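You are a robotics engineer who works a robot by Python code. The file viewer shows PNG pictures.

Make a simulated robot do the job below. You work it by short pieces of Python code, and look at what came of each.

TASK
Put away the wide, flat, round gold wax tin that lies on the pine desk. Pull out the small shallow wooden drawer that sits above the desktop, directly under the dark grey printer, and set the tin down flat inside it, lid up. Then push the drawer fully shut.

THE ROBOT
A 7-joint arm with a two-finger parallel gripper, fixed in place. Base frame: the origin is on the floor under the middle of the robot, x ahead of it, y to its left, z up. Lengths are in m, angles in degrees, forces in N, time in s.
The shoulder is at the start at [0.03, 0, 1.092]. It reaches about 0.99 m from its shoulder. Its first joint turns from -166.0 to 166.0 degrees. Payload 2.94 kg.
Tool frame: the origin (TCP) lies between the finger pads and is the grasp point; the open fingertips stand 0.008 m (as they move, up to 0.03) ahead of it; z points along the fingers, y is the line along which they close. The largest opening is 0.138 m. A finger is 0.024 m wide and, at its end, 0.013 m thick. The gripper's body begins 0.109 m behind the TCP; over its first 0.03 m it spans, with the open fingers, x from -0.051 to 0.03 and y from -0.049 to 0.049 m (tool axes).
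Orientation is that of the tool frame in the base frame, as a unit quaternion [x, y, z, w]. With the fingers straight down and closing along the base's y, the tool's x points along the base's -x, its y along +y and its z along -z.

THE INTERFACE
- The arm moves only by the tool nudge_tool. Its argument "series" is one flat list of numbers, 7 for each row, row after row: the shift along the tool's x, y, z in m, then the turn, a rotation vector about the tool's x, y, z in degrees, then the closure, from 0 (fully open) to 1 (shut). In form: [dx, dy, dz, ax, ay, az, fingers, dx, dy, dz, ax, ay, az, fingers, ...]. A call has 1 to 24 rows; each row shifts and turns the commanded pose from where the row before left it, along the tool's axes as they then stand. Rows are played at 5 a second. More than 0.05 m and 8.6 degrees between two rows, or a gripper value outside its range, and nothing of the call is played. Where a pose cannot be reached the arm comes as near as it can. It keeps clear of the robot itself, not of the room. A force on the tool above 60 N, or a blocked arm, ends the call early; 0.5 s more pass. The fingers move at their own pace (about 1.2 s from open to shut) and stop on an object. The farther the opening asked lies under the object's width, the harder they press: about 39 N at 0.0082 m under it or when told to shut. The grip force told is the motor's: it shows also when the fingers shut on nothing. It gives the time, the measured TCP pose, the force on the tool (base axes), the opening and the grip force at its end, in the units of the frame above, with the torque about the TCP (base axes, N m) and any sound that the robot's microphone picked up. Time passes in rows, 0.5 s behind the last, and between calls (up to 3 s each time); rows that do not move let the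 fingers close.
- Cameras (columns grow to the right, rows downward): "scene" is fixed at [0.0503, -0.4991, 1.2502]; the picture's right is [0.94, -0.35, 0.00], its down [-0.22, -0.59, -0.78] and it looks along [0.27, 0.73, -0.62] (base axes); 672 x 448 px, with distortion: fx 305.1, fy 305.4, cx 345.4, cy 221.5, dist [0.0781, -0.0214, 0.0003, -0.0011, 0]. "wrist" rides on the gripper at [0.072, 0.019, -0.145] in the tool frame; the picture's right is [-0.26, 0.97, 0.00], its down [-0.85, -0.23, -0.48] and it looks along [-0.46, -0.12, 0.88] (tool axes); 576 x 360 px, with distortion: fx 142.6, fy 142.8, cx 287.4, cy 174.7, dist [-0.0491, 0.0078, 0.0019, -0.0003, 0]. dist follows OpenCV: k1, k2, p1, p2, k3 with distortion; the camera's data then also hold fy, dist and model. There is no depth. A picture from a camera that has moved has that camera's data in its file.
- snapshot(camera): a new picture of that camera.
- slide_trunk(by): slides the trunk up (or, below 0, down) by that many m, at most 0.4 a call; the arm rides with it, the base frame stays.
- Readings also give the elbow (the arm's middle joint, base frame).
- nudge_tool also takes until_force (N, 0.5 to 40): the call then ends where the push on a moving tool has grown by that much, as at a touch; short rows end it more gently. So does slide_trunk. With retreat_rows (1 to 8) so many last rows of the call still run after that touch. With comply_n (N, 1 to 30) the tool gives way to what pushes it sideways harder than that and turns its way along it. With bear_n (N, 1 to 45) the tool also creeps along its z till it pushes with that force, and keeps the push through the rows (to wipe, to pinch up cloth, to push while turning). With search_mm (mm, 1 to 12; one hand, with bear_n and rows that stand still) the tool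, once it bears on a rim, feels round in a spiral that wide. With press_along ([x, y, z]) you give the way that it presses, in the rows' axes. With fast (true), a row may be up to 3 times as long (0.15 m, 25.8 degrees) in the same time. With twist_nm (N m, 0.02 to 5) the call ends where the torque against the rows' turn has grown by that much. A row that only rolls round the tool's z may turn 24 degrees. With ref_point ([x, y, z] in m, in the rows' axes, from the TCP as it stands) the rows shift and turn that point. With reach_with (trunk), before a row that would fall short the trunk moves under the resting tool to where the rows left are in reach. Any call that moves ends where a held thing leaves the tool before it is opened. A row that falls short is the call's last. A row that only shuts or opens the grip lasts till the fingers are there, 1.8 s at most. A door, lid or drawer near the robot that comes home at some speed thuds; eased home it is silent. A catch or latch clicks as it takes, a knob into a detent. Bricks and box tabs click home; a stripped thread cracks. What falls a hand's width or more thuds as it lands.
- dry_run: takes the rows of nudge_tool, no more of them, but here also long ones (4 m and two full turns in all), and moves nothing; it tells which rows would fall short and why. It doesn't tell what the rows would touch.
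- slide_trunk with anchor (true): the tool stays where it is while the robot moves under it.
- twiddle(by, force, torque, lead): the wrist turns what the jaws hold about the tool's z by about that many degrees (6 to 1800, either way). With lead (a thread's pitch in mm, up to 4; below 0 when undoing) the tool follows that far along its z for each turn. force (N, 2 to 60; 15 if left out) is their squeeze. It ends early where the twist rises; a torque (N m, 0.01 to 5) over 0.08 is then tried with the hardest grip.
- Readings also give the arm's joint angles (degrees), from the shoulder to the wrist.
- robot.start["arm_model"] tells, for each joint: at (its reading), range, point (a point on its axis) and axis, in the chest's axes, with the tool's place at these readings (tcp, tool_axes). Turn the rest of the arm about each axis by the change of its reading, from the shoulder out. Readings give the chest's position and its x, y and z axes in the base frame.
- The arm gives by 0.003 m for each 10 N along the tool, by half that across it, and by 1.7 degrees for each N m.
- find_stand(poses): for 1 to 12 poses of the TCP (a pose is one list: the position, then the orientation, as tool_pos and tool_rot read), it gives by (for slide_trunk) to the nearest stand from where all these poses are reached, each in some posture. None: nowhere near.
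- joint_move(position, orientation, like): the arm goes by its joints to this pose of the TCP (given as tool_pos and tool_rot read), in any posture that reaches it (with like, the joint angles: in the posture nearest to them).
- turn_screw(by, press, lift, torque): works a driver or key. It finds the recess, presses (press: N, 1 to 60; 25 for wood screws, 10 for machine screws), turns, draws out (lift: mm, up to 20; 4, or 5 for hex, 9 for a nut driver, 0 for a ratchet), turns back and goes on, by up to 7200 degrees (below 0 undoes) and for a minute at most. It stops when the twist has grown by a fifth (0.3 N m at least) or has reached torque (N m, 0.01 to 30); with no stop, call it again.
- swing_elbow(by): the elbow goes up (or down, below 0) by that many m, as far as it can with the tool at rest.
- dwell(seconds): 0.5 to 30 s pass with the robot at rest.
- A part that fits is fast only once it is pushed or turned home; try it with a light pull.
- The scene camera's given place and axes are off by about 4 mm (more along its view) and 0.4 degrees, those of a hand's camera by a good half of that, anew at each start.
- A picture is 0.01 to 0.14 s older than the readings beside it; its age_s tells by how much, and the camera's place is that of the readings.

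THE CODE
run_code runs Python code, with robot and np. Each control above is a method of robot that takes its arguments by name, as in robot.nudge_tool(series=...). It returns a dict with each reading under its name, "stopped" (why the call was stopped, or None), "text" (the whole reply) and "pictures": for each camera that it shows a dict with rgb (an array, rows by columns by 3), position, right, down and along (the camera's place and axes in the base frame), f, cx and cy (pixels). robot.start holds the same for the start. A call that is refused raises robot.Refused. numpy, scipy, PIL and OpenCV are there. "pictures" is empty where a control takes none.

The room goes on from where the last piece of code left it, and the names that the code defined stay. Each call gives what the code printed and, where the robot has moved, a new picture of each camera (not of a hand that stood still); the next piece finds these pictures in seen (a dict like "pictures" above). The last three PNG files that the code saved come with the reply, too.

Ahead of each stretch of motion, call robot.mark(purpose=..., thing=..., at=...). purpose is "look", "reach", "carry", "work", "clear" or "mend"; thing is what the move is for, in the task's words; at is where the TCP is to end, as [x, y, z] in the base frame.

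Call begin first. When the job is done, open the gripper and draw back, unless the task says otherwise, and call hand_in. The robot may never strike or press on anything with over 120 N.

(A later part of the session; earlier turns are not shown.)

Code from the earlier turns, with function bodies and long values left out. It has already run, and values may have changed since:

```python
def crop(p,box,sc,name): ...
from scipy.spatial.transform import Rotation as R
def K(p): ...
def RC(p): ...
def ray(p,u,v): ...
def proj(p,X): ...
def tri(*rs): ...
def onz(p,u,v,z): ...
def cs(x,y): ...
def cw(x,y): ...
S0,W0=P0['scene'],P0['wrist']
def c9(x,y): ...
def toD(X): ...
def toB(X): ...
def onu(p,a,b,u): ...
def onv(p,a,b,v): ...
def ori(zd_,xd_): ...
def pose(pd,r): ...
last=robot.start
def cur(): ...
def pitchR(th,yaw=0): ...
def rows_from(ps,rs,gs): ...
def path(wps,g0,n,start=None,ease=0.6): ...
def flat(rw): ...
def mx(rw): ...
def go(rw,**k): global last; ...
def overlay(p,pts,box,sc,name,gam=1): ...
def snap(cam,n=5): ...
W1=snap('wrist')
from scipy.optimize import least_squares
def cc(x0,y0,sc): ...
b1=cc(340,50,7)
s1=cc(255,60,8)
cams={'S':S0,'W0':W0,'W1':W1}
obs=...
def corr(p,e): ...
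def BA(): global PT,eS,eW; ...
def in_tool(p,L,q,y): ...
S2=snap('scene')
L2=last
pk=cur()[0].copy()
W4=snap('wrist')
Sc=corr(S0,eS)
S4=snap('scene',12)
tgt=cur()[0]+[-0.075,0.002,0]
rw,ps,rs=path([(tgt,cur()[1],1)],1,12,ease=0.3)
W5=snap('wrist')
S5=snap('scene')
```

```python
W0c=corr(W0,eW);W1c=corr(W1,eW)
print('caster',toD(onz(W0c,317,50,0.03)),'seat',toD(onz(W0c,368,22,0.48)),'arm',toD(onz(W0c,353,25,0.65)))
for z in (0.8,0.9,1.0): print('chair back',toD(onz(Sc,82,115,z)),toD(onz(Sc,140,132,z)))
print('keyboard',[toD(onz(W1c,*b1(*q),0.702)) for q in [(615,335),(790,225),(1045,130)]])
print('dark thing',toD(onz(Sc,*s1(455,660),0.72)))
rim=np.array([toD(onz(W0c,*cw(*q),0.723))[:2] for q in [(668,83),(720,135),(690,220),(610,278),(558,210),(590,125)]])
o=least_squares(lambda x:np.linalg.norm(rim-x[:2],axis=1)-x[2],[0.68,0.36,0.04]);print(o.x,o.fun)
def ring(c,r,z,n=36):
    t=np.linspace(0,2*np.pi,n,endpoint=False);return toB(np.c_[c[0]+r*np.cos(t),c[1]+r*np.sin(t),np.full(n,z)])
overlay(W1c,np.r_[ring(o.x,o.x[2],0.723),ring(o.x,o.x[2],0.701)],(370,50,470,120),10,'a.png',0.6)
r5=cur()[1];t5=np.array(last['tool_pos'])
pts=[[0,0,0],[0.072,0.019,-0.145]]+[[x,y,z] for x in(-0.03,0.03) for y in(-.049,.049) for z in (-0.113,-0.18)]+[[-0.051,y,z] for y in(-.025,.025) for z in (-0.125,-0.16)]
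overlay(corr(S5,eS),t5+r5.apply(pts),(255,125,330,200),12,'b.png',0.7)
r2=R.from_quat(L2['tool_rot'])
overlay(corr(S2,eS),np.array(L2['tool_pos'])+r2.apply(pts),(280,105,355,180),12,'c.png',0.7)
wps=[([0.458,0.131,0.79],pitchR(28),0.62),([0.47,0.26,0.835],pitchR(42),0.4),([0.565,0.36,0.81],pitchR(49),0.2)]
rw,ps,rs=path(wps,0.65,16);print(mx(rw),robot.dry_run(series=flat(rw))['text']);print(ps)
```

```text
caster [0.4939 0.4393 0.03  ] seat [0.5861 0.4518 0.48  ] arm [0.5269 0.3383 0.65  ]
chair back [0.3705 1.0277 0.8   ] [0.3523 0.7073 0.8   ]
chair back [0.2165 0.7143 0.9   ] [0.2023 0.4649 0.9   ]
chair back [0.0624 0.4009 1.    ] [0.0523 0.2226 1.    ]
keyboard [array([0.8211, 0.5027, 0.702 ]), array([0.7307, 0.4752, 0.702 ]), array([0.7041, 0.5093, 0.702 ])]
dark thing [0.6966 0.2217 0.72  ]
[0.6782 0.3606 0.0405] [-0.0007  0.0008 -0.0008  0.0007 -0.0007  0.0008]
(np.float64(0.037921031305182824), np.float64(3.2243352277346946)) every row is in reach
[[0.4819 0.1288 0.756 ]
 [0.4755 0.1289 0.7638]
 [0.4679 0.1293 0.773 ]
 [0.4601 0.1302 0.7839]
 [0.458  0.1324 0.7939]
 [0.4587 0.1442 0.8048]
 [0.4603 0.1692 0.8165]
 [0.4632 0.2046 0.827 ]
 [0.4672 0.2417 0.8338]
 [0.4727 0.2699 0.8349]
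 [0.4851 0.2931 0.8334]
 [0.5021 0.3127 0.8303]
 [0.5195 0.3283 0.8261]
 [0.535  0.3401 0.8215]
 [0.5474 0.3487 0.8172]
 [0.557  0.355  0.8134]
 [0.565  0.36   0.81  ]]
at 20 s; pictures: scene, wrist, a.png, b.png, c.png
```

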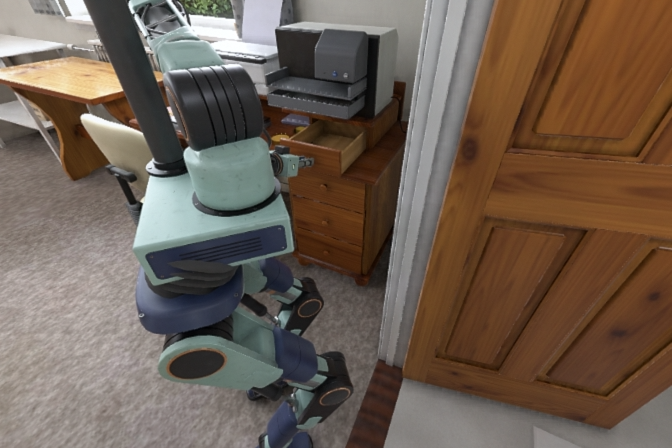

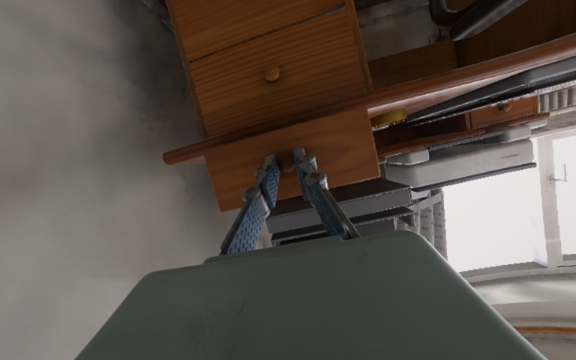

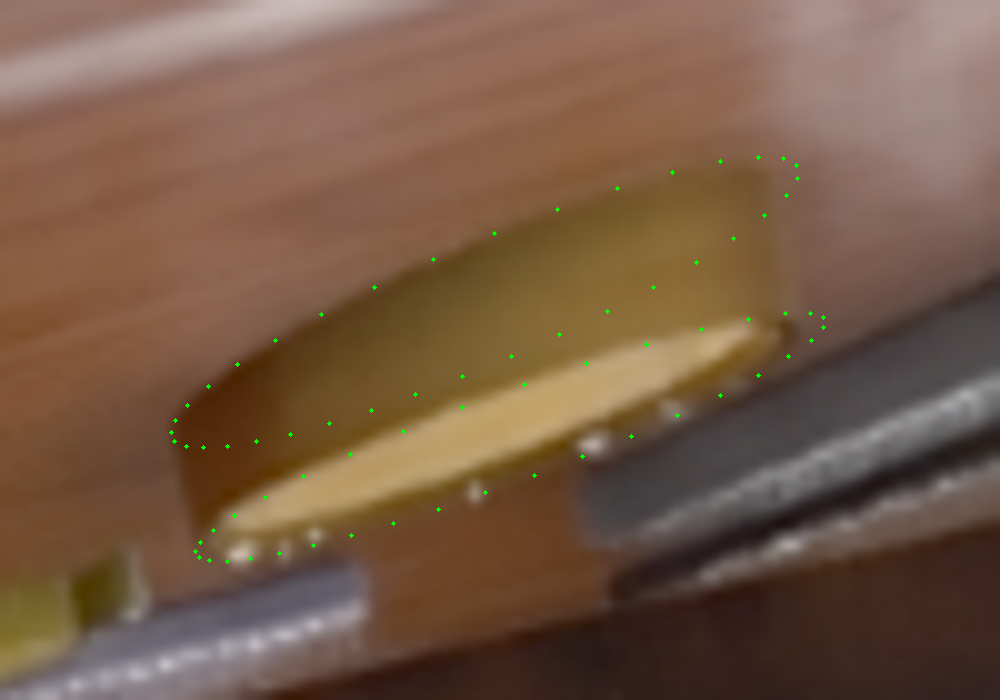

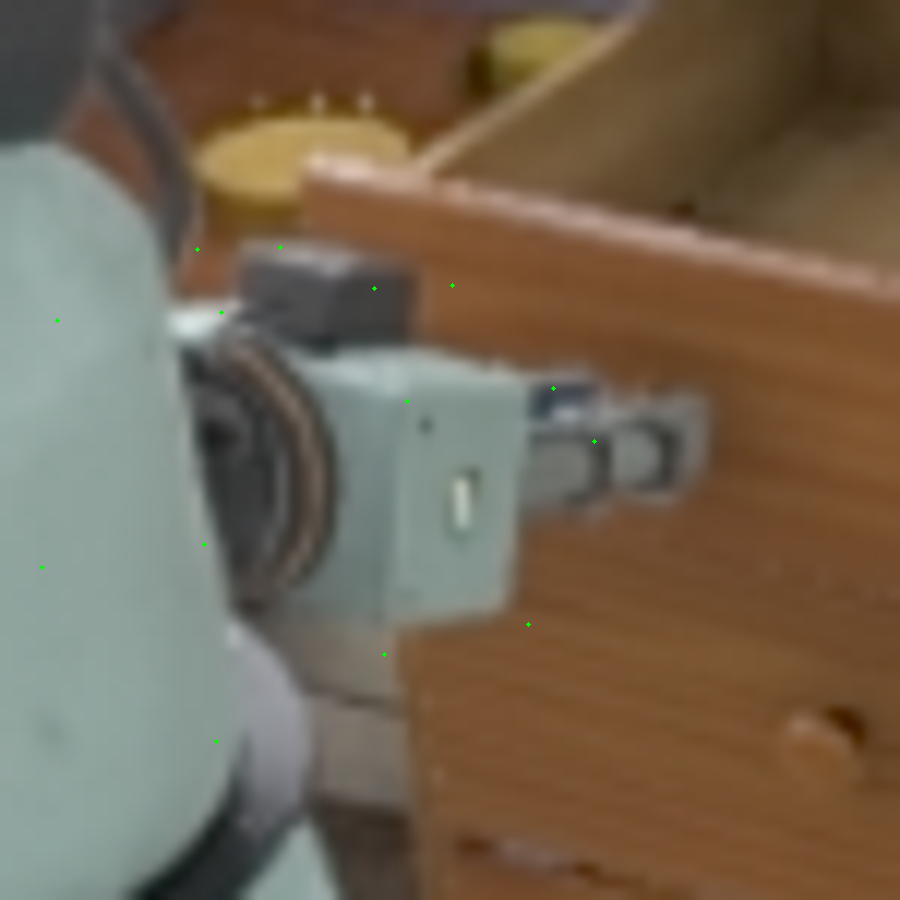

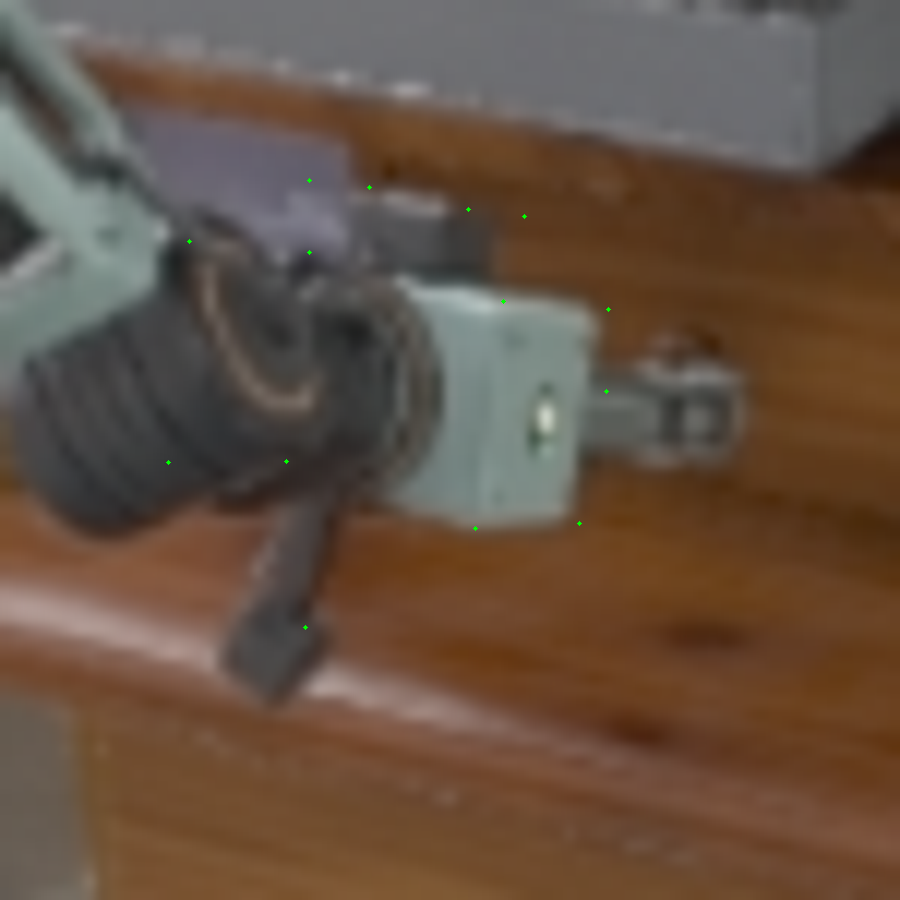

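```python
popen=cur()[0].copy()
robot.mark(purpose='clear',thing='knob of the small drawer',at=list(toB(popen)))
go([[0,0,0,0,0,0,0.65]])
wps=[([0.458,0.131,0.79],pitchR(28),0.62),([0.47,0.26,0.835],pitchR(42),0.4),([0.565,0.36,0.82],pitchR(49),0.2)]
rw,ps,rs=path(wps,0.65,16)
robot.mark(purpose='reach',thing='gold wax tin',at=list(toB(wps[-1][0])))
go(rw)
W6=snap('wrist');S6=snap('scene');L6=last
overlay(W6,[],(100,60,400,280),5,'a.png',0.6)
overlay(S6,[],(240,50,405,190),8,'c.png',0.7)
```

```text
time_s: 21.2
tool_pos: [0.2448, 0.4342, 0.7567]
tool_rot: [-0.318, 0.765, 0.216, 0.516]
ft_force: [0.8, -0.6, 0.1]
mean force: [-0.52, 0.21, 0.47]
torque: [0.01, -0.03, -0.01]
finger_gap: 0.0491
grasp_force: 0.1
joint angles: [-104.5, 70.8, -18.7, 132.7, 38.6, -71.3, 30.1]
elbow: [-0.0453, 0.3438, 1.1778]
joints allow a turn about the tool's z of: [250.0, 0.0]
trunk travel left (down, up): [-0.312, 0.142]
chest position: [0.0004, -0.0008, 1.0923]
chest axes: [[1.0, 0.0, 0.0], [0.0, 1.0, 0.0], [0.0, 0.0, 1.0]]
D pos [0.4815 0.1289 0.7567] pitch 21.944801446811407 yaw -0.3136021691345524 F [ 0.131  -0.9914  0.1   ]
time_s: 24.8
tool_pos: [0.1388, 0.6562, 0.8204]
tool_rot: [-0.364, 0.862, 0.135, 0.325]
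ft_force: [-0.3, -0.5, -0.3]
torque: [0.02, 0.01, 0.01]
finger_gap: 0.1099
grasp_force: 0.1
joint angles: [-96.3, 51.0, -5.9, 94.2, 101.5, -25.4, -61.3]
elbow: [-0.0002, 0.2986, 1.2875]
joints allow a turn about the tool's z of: [80.0, -110.0]
trunk travel left (down, up): [-0.312, 0.142]
chest position: [0.0005, -0.0008, 1.0923]
chest axes: [[1.0, 0.0, -0.0001], [0.0, 1.0, -0.0001], [0.0001, 0.0001, 1.0]]
D pos [0.566  0.36   0.8204] pitch 48.77685892301416 yaw -0.14969456427393663 F [-0.5671 -0.1355 -0.3   ]
at 25 s; pictures: scene, wrist, a.png, c.png
```

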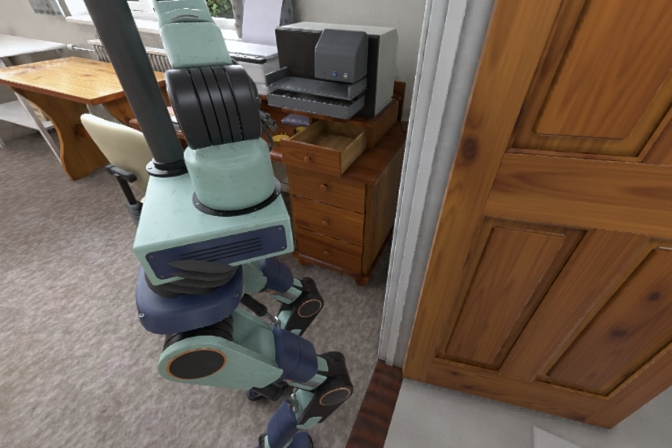

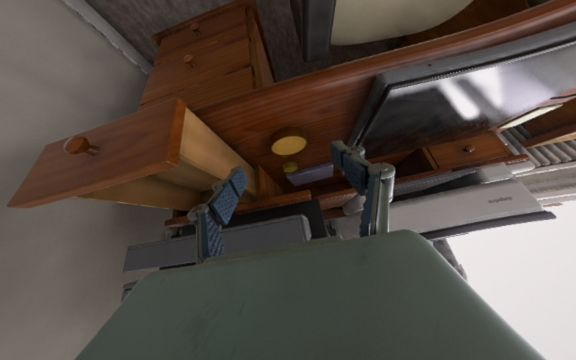

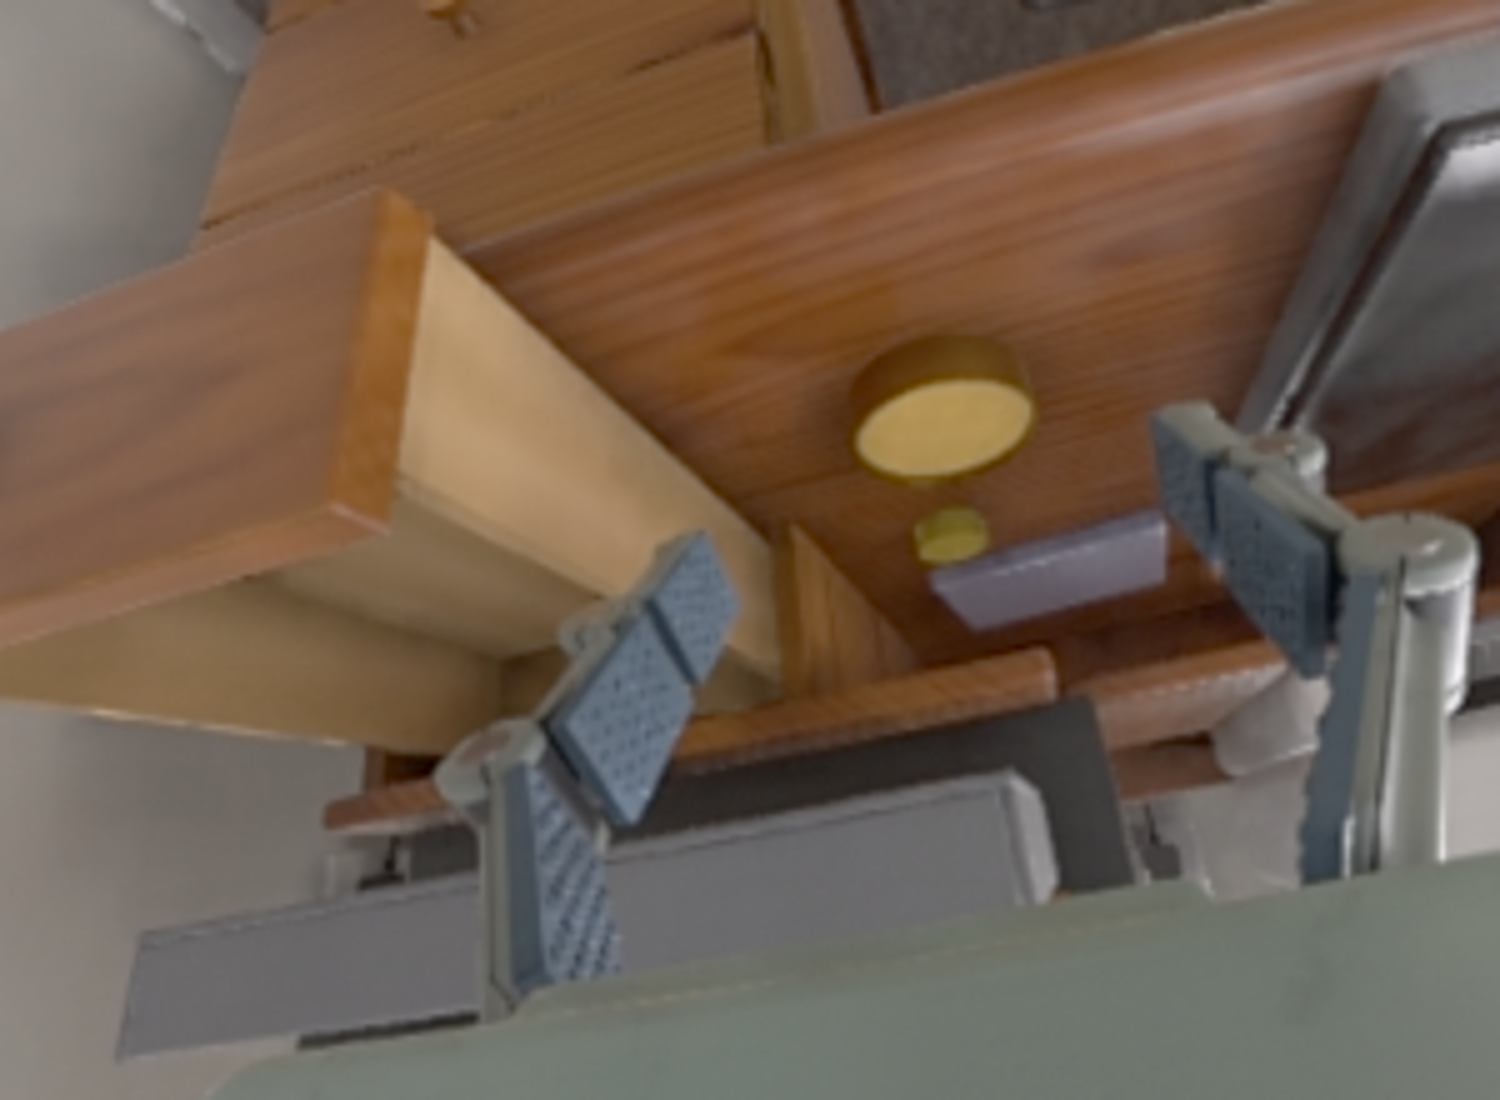

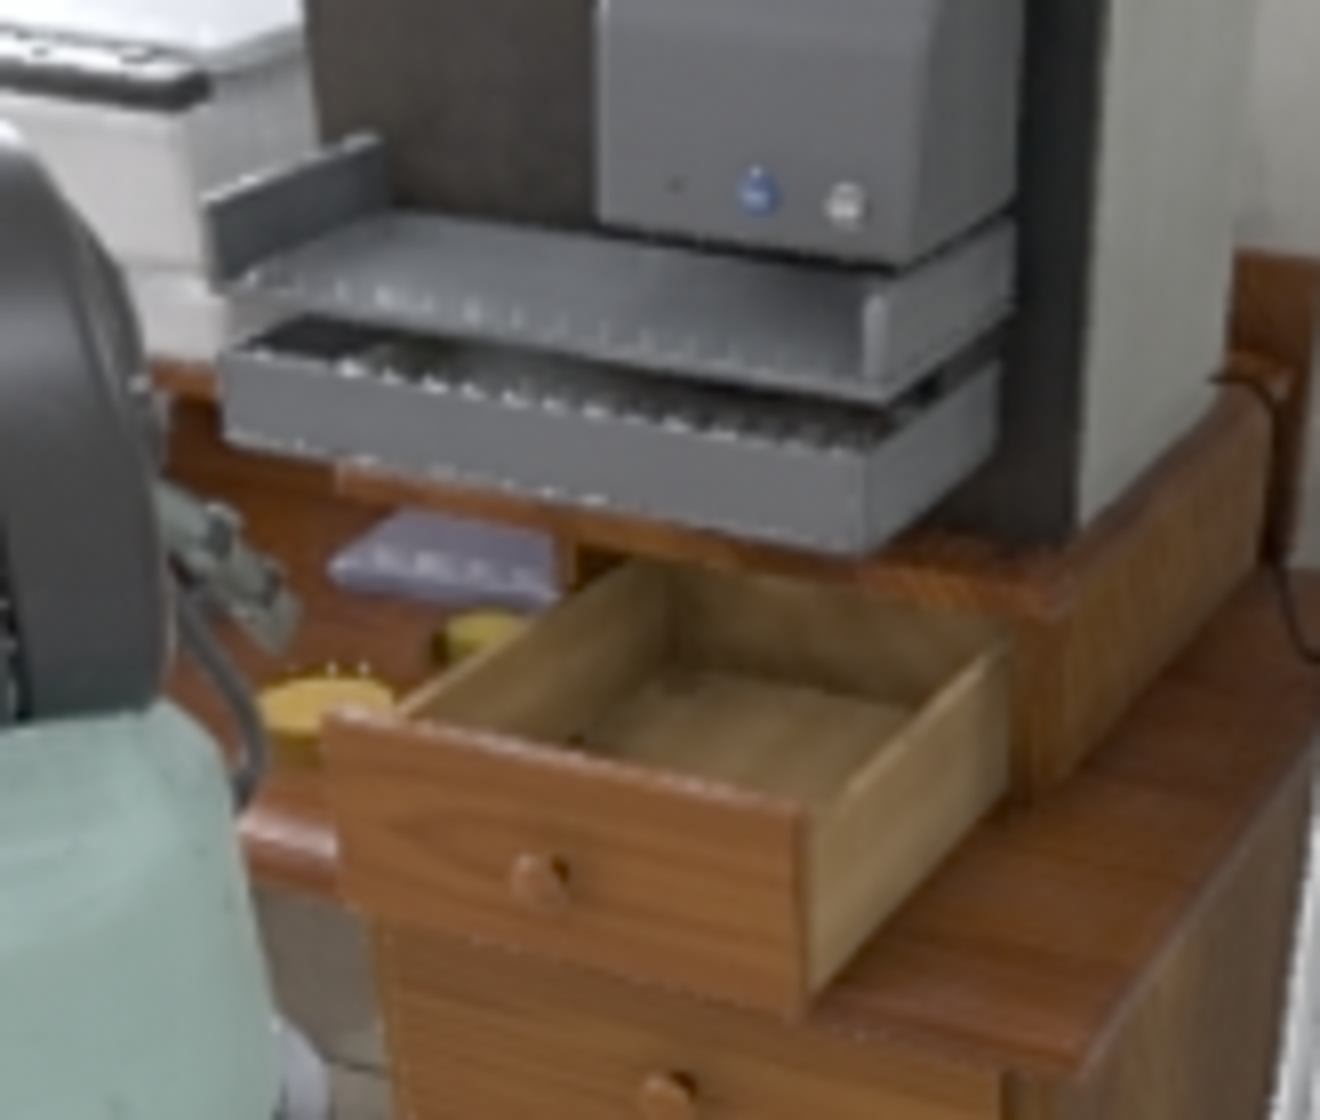

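```python
a6=cc(100,60,5);s6=cc(240,50,8);a5=cc(190,90,6)
cams['W6']=W6;cams['W5']=W5
obs['tin'].append(('W6',a6(945,431)))
obs['trayBL'].append(('W6',a6(1011,767)))
obs['trayBR'].append(('W6',a6(138,932)))
obs['trayTR'].append(('W6',a6(116,1060)))
obs['shelfL'].append(('W6',a6(1058,698)))
obs['postL'].append(('W6',a6(790,522)))
obs['oTL']=[('W6',a6(330,502)),('S',s6(325,715)),('W5',a5(1143,519))]
obs['oBL']=[('W6',a6(387,187)),('W5',a5(1056,95)),('S',s6(342,895))]
obs['oTR']=[('W6',(7.5,205.5)),('S',s6(797,820)),('W5',a5(186,731))]
obs['oBR']=[('W6',(46,145)),('S',s6(798,1022)),('W5',a5(80,372))]
BA()
W6c=corr(W6,eW);W0c=corr(W0,eW);Sc=corr(S0,eS)
for zt in (0.721,0.724):
  for p,f,qs in [(W0c,cw,[(668,83),(720,135),(690,220),(610,278),(558,210),(590,125)]),(W6c,a6,[(851,440),(870,470),(930,484),(1000,463),(1038,412),(1010,380),(945,375),(885,395)])]:
    rim=np.array([toD(onz(p,*f(*q),zt))[:2] for q in qs])
    o=least_squares(lambda x:np.linalg.norm(rim-x[:2],axis=1)-x[2],[0.68,0.36,0.04]);print(zt,o.x)
print('front inner top',toD(onz(W6c,*a6(388,530),PT['oTL'][2])))
print('side top',onv(W6c,*a6(400,472),0.241),onv(W6c,*a6(600,575),0.241),'bottom',onv(W6c,*a6(432,236),0.241))
print('floor/right wall',[onv(W6c,*a6(*q),0.024) for q in [(260,580),(500,660)]],'top',[onv(W6c,*a6(*q),0.016) for q in [(0,700),(360,745)]])
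print('back-left floor corner',onv(Sc,*s6(668,668),0.232))
print('laptop edge',[toD(onz(W6c,*a6(*q),0.702)) for q in [(1385,80),(1240,420)]])
for q in [(704,530),(742,605)]: print(in_tool(W6,L6,a6(*q),-0.1099/2))
overlay(W6c,np.r_[ring(o.x,o.x[2],0.724),ring(o.x,o.x[2],0.702)],(255,115,325,175),12,'a.png',0.6)
```

```text
[-0.0003  0.0007 -0.0001  0.0001 -0.0006 -0.0055] [0.0014 0.0027 0.0047 0.0022 0.0025 0.0014] 1.009384907835548 6.006089160323475
k1 [0.6546 0.2267 0.7017]
k2 [0.6543 0.0815 0.7016]
k3 [0.587  0.071  0.7017]
blue [0.6694 0.0987 0.9923]
led [0.6737 0.1385 0.9904]
trayBR [0.6379 0.0349 0.8644]
trayTR [0.6382 0.0352 0.9062]
trayBL [0.6408 0.3625 0.8644]
trayTL [0.6386 0.3593 0.9041]
dBR [0.7548 0.01   0.7045]
dBL [0.749  0.2433 0.706 ]
dTL [0.7508 0.2435 0.7991]
postR [ 0.7562 -0.0059  0.7017]
knob [0.7373 0.1285 0.7525]
shelfL [0.7488 0.3817 0.8194]
tin [0.6795 0.3609 0.7207]
postL [0.7568 0.2609 0.7023]
oTL [0.5226 0.2469 0.7989]
oBL [0.5225 0.2467 0.7067]
oTR [0.5207 0.0131 0.7982]
oBR [0.5197 0.0136 0.706 ]
0.721 [0.68   0.3609 0.0408]
0.721 [0.6816 0.3602 0.0404]
0.724 [0.6783 0.359  0.0404]
0.724 [0.6769 0.3606 0.0397]
front inner top [0.5367 0.2464 0.7989]
side top [0.5424 0.241  0.7793] [0.6199 0.241  0.7785] bottom [0.5416 0.241  0.7025]
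floor/right wall [array([0.6636, 0.024 , 0.7109]), array([0.8196, 0.024 , 0.7149])] top [array([0.5918, 0.016 , 0.7807]), array([0.7327, 0.016 , 0.7806])]
back-left floor corner [0.8194 0.232  0.7109]
laptop edge [array([0.5834, 0.5151, 0.702 ]), array([0.7685, 0.5073, 0.702 ])]
[ 0.0102 -0.0549  0.0185]
[-0.0134 -0.0549  0.0203]
at 25 s; pictures: a.png
```

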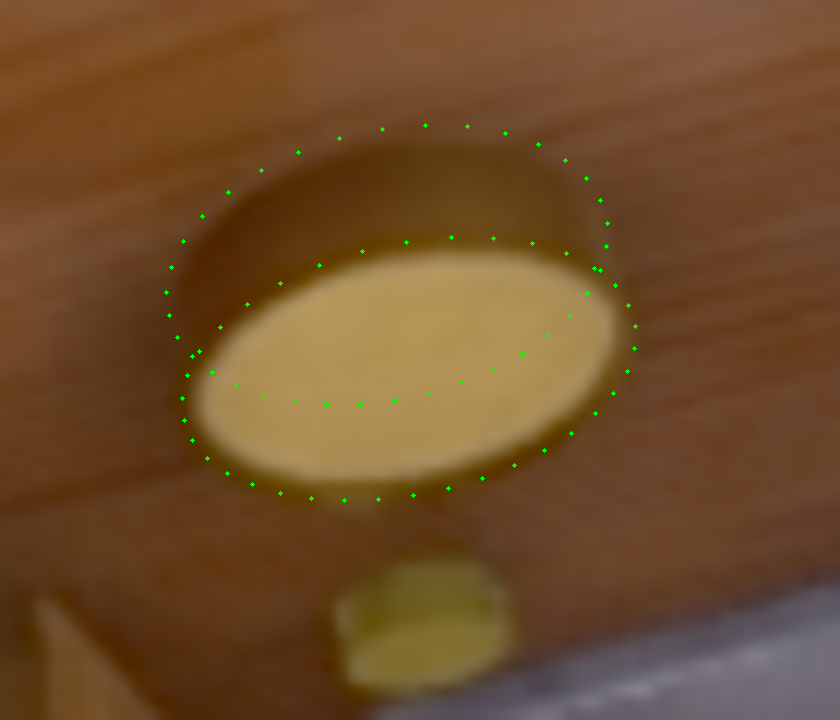

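```python
pg=np.array([0.669,0.360,0.7335])
robot.mark(purpose='reach',thing='gold wax tin',at=list(toB(pg)))
rw,ps,rs=path([([0.650,0.360,0.750],pitchR(49),0.22)],0.2,7);go(rw)
rw,ps,rs=path([(pg,pitchR(49),0.25)],0.22,5);go(rw,until_force=4)
W7=snap('wrist');S7=snap('scene');L7=last
overlay(corr(W7,eW),np.r_[ring([0.679,0.36],0.04,0.723,4),ring([0.679,0.36],0.04,0.702,4)],(200,100,400,250),7,'a.png',0.6)
overlay(S7,[],(240,70,340,170),10,'c.png',0.7)
```

```text
time_s: 26.7
tool_pos: [0.195, 0.7153, 0.7502]
tool_rot: [-0.363, 0.864, 0.135, 0.322]
ft_force: [-0.8, -0.3, 0.3]
torque: [0.0, 0.01, -0.01]
finger_gap: 0.1072
grasp_force: 0.0
joint angles: [-88.0, 66.2, -3.3, 74.7, 105.7, -23.8, -71.8]
elbow: [0.0449, 0.3442, 1.2043]
joints allow a turn about the tool's z of: [280.0, -100.0]
trunk travel left (down, up): [-0.312, 0.142]
chest position: [0.0004, -0.0009, 1.092]
chest axes: [[1.0, 0.0, 0.0], [0.0, 1.0, 0.0001], [0.0, -0.0001, 1.0]]
D pos [0.6475 0.3611 0.7502] pitch 49.132471931167295 yaw -0.06473540872389273 F [-0.7741  0.3617  0.3   ]
time_s: 28.3
tool_pos: [0.2116, 0.7323, 0.7325]
tool_rot: [-0.363, 0.864, 0.135, 0.322]
ft_force: [0.8, -0.1, -0.4]
torque: [-0.02, -0.03, -0.04]
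finger_gap: 0.104
grasp_force: 0.0
joint angles: [-85.1, 70.6, -1.0, 68.2, 107.1, -24.8, -76.5]
elbow: [0.0609, 0.3503, 1.1791]
joints allow a turn about the tool's z of: [280.0, -100.0]
trunk travel left (down, up): [-0.312, 0.142]
chest position: [0.0004, -0.0008, 1.092]
chest axes: [[1.0, 0.0, 0.0], [0.0, 1.0, -0.0001], [0.0, 0.0001, 1.0]]
D pos [0.6713 0.3612 0.7325] pitch 49.132471931167295 yaw -0.06473540872389273 F [ 0.4883 -0.6415 -0.4   ]
at 28 s; pictures: scene, wrist, a.png, c.png
```

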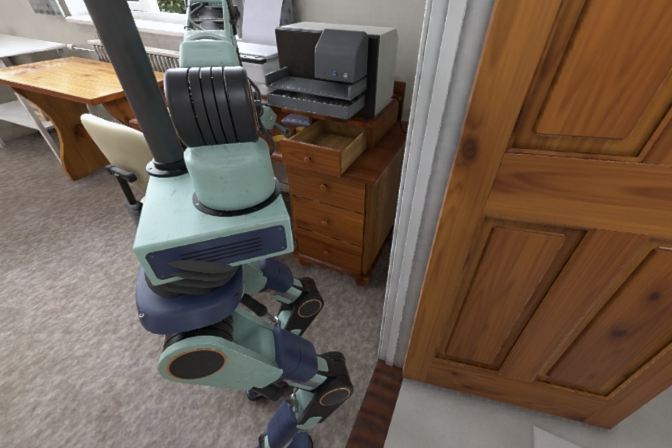

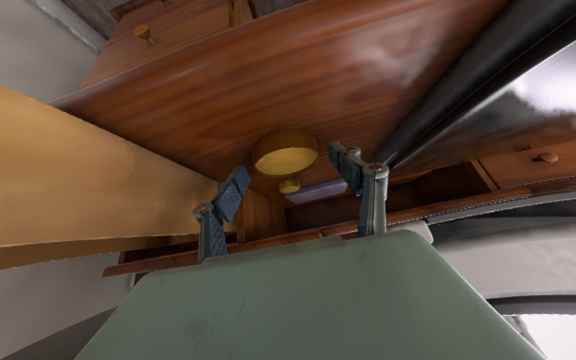

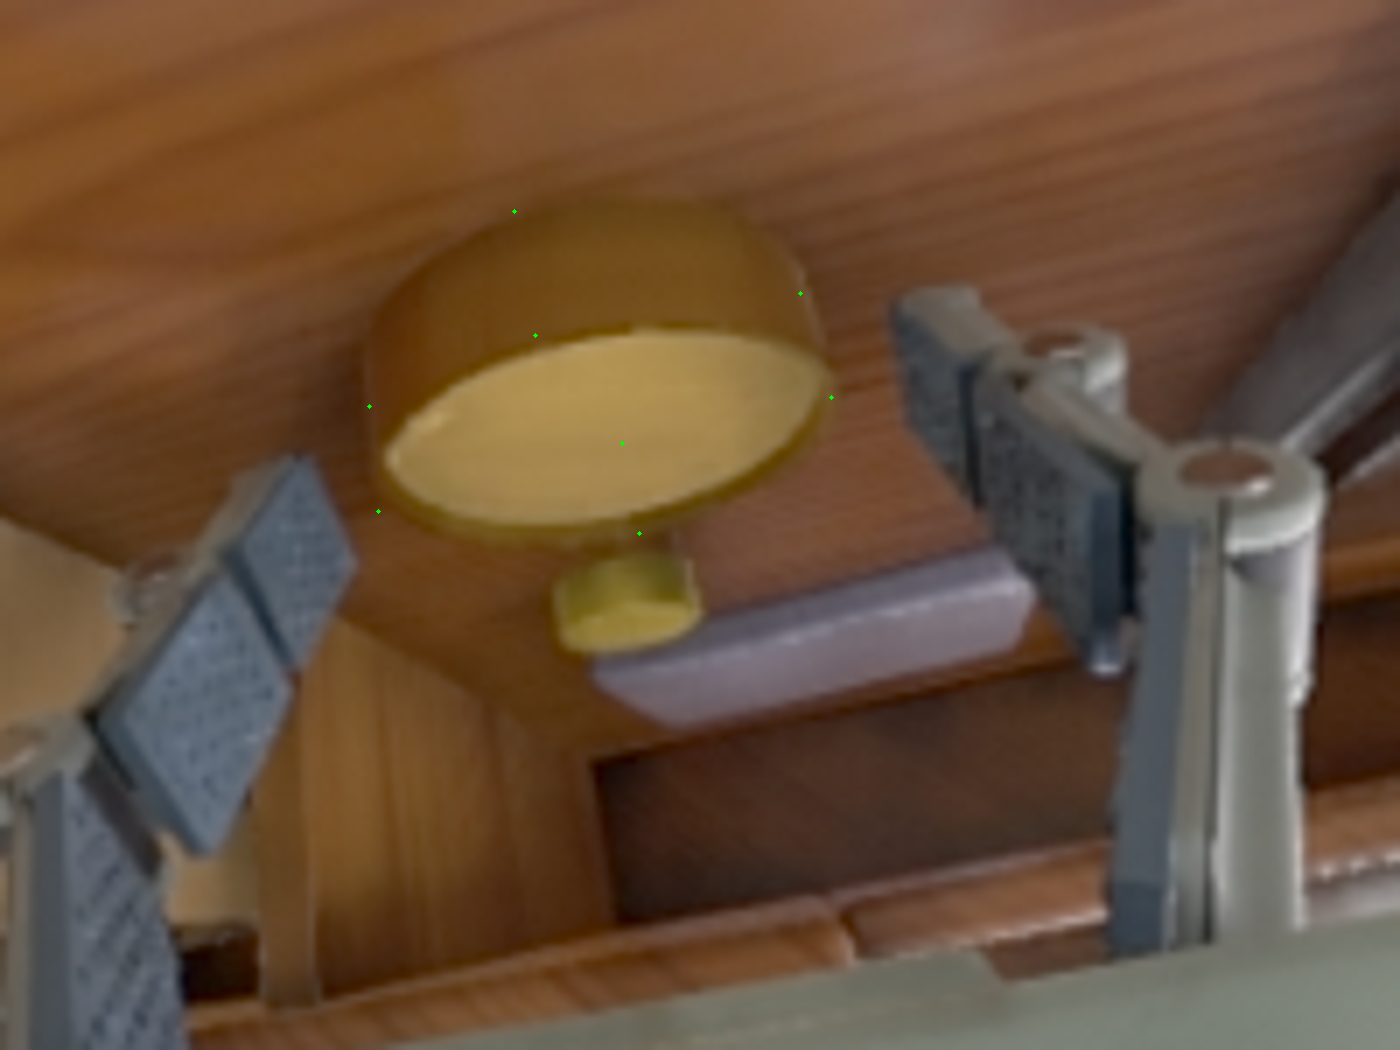

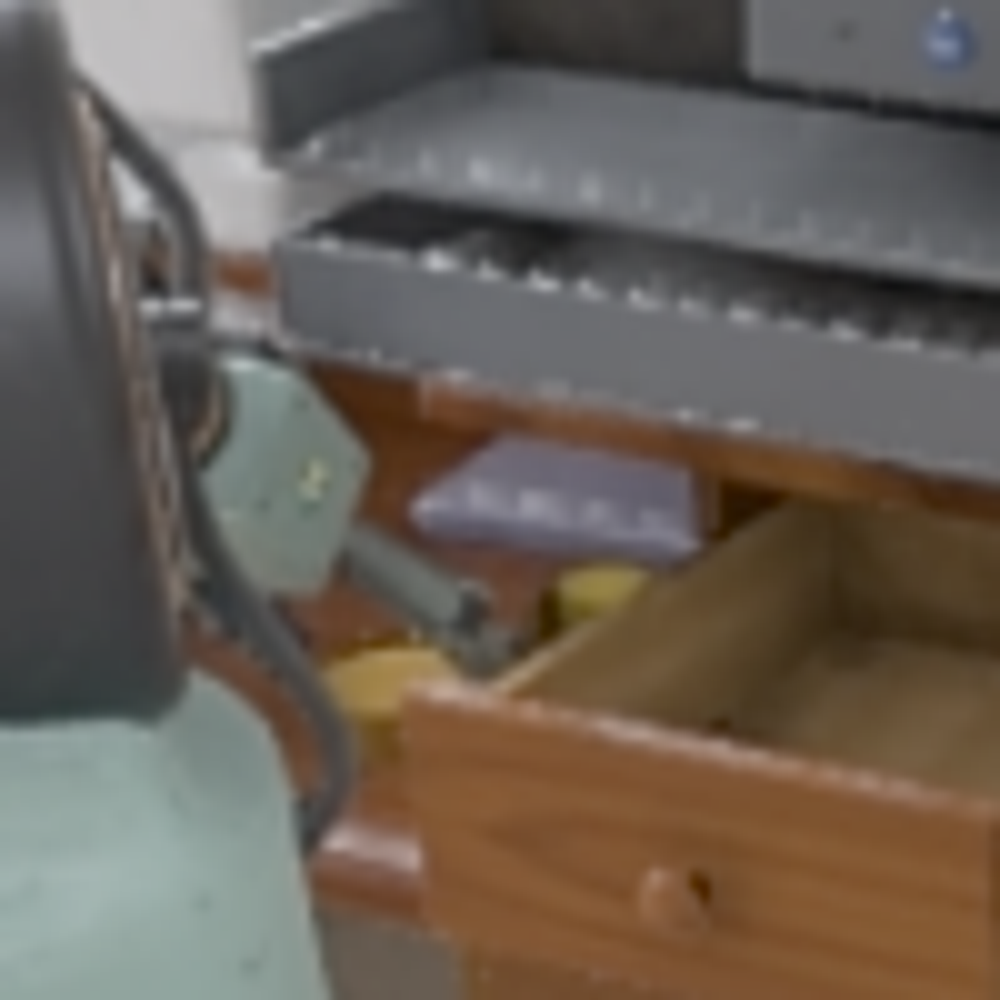

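```python
robot.mark(purpose='reach',thing='gold wax tin',at=list(last['tool_pos']))
go([[0,0,0,0,0,0,0.55]])
W8=snap('wrist');L8=last
overlay(corr(W8,eW),np.r_[ring([0.679,0.36],0.04,0.723,4),ring([0.679,0.36],0.04,0.702,4)],(200,100,400,250),7,'a.png',0.6)
wps=[([0.655,0.360,0.752],pitchR(49),0.55),([0.600,0.352,0.825],pitchR(49),0.55),([0.588,0.28,0.848],pitchR(49),0.55),([0.595,0.125,0.845],pitchR(49),0.55)]
rw,ps,rs=path(wps,0.55,20);print(mx(rw),robot.dry_run(series=flat(rw))['text']);print(ps)
```

```text
time_s: 29.3
tool_pos: [0.2116, 0.7322, 0.7327]
tool_rot: [-0.364, 0.863, 0.136, 0.321]
ft_force: [-1.1, 0.4, 0.8]
mean force: [-0.22, -0.23, 0.22]
torque: [0.02, 0.03, 0.01]
finger_gap: 0.0782
grasp_force: 39.3
joint angles: [-85.2, 70.5, -1.1, 68.3, 107.0, -24.7, -76.4]
elbow: [0.0609, 0.3503, 1.1791]
joints allow a turn about the tool's z of: [280.0, -100.0]
trunk travel left (down, up): [-0.312, 0.142]
chest position: [0.0004, -0.0008, 1.092]
chest axes: [[1.0, 0.0, 0.0], [0.0, 1.0, 0.0], [0.0, 0.0, 1.0]]
D pos [0.6712 0.3611 0.7327] pitch 49.168389896565586 yaw 0.2304701155377156 F [-0.4838  1.0658  0.8   ]
(np.float64(0.033226292101558905), np.float64(0.09463600148730503)) every row is in reach
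[[0.6712 0.3611 0.7327]
 [0.6665 0.3608 0.7381]
 [0.6613 0.3605 0.7444]
 [0.6549 0.36   0.7521]
 [0.6465 0.3593 0.7626]
 [0.6353 0.3584 0.7768]
 [0.6219 0.3571 0.7941]
 [0.6085 0.355  0.8122]
 [0.5993 0.3513 0.8263]
 [0.5933 0.3329 0.8375]
 [0.589  0.3011 0.8459]
 [0.588  0.2717 0.848 ]
 [0.5881 0.2457 0.848 ]
 [0.5884 0.2213 0.8478]
 [0.589  0.1992 0.8476]
 [0.5899 0.1801 0.8472]
 [0.591  0.1641 0.8467]
 [0.5921 0.1511 0.8462]
 [0.5931 0.1408 0.8458]
 [0.5941 0.1324 0.8454]
 [0.595  0.125  0.845 ]]
at 29 s; pictures: scene, wrist, a.png
```

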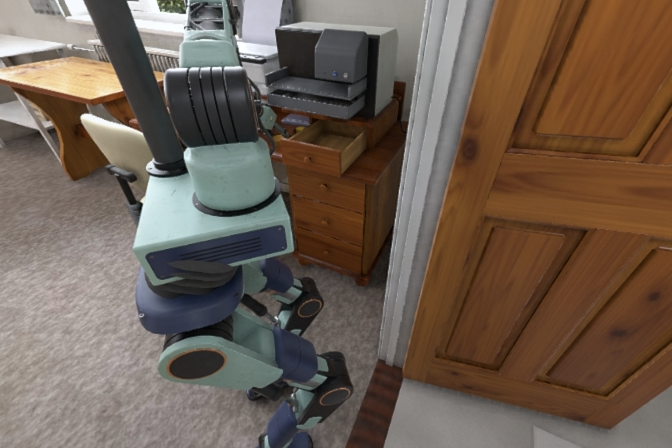

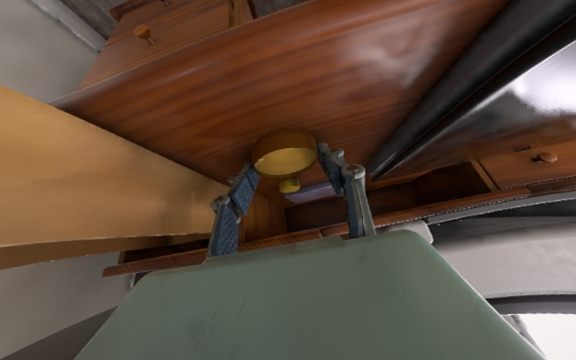

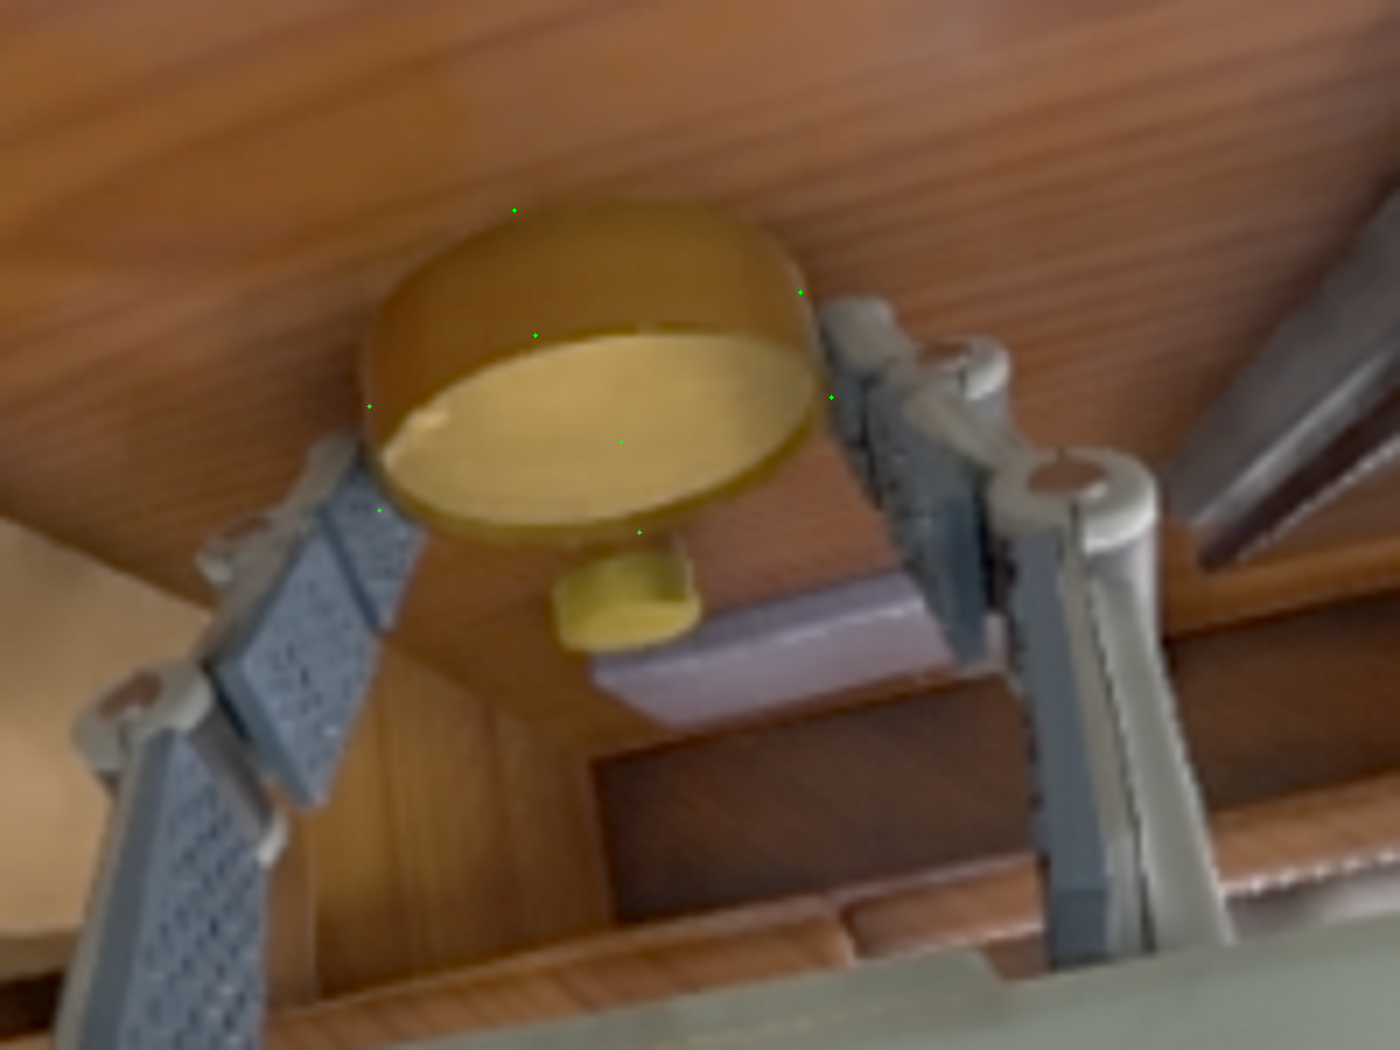

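```python
wps=[([0.655,0.360,0.752],pitchR(49),0.55),([0.603,0.352,0.822],pitchR(49),0.55),([0.594,0.28,0.842],pitchR(49),0.55),([0.603,0.122,0.840],pitchR(49),0.55)]
rw,ps,rs=path(wps,0.55,20)
robot.mark(purpose='carry',thing='gold wax tin',at=list(toB(wps[-1][0])))
go(rw)
W9=snap('wrist');S9=snap('scene');L9=last
overlay(corr(W9,eW),ring([0.656,0.122],0.04,0.712,24),(150,30,430,250),5,'a.png',0.6)
overlay(S9,[],(255,60,405,190),8,'c.png',0.7)
```

```text
time_s: 33.8
tool_pos: [0.3348, 0.5151, 0.8384]
tool_rot: [-0.361, 0.865, 0.135, 0.321]
ft_force: [0.5, 0.5, -1.0]
torque: [0.03, 0.01, 0.01]
finger_gap: 0.0782
grasp_force: 39.3
joint angles: [-65.9, 38.9, -0.9, 117.0, 40.2, -19.2, -22.9]
elbow: [0.1335, 0.2314, 1.3487]
joints allow a turn about the tool's z of: [280.0, -220.0]
trunk travel left (down, up): [-0.312, 0.142]
chest position: [0.0005, -0.0007, 1.0917]
chest axes: [[1.0, 0.0, -0.0001], [0.0, 1.0, -0.0001], [0.0001, 0.0001, 1.0]]
D pos [0.6023 0.1212 0.8384] pitch 49.23748588415623 yaw -0.13750885473204155 F [ 0.7071 -0.0074 -1.    ]
at 34 s; pictures: scene, wrist, a.png, c.png
```

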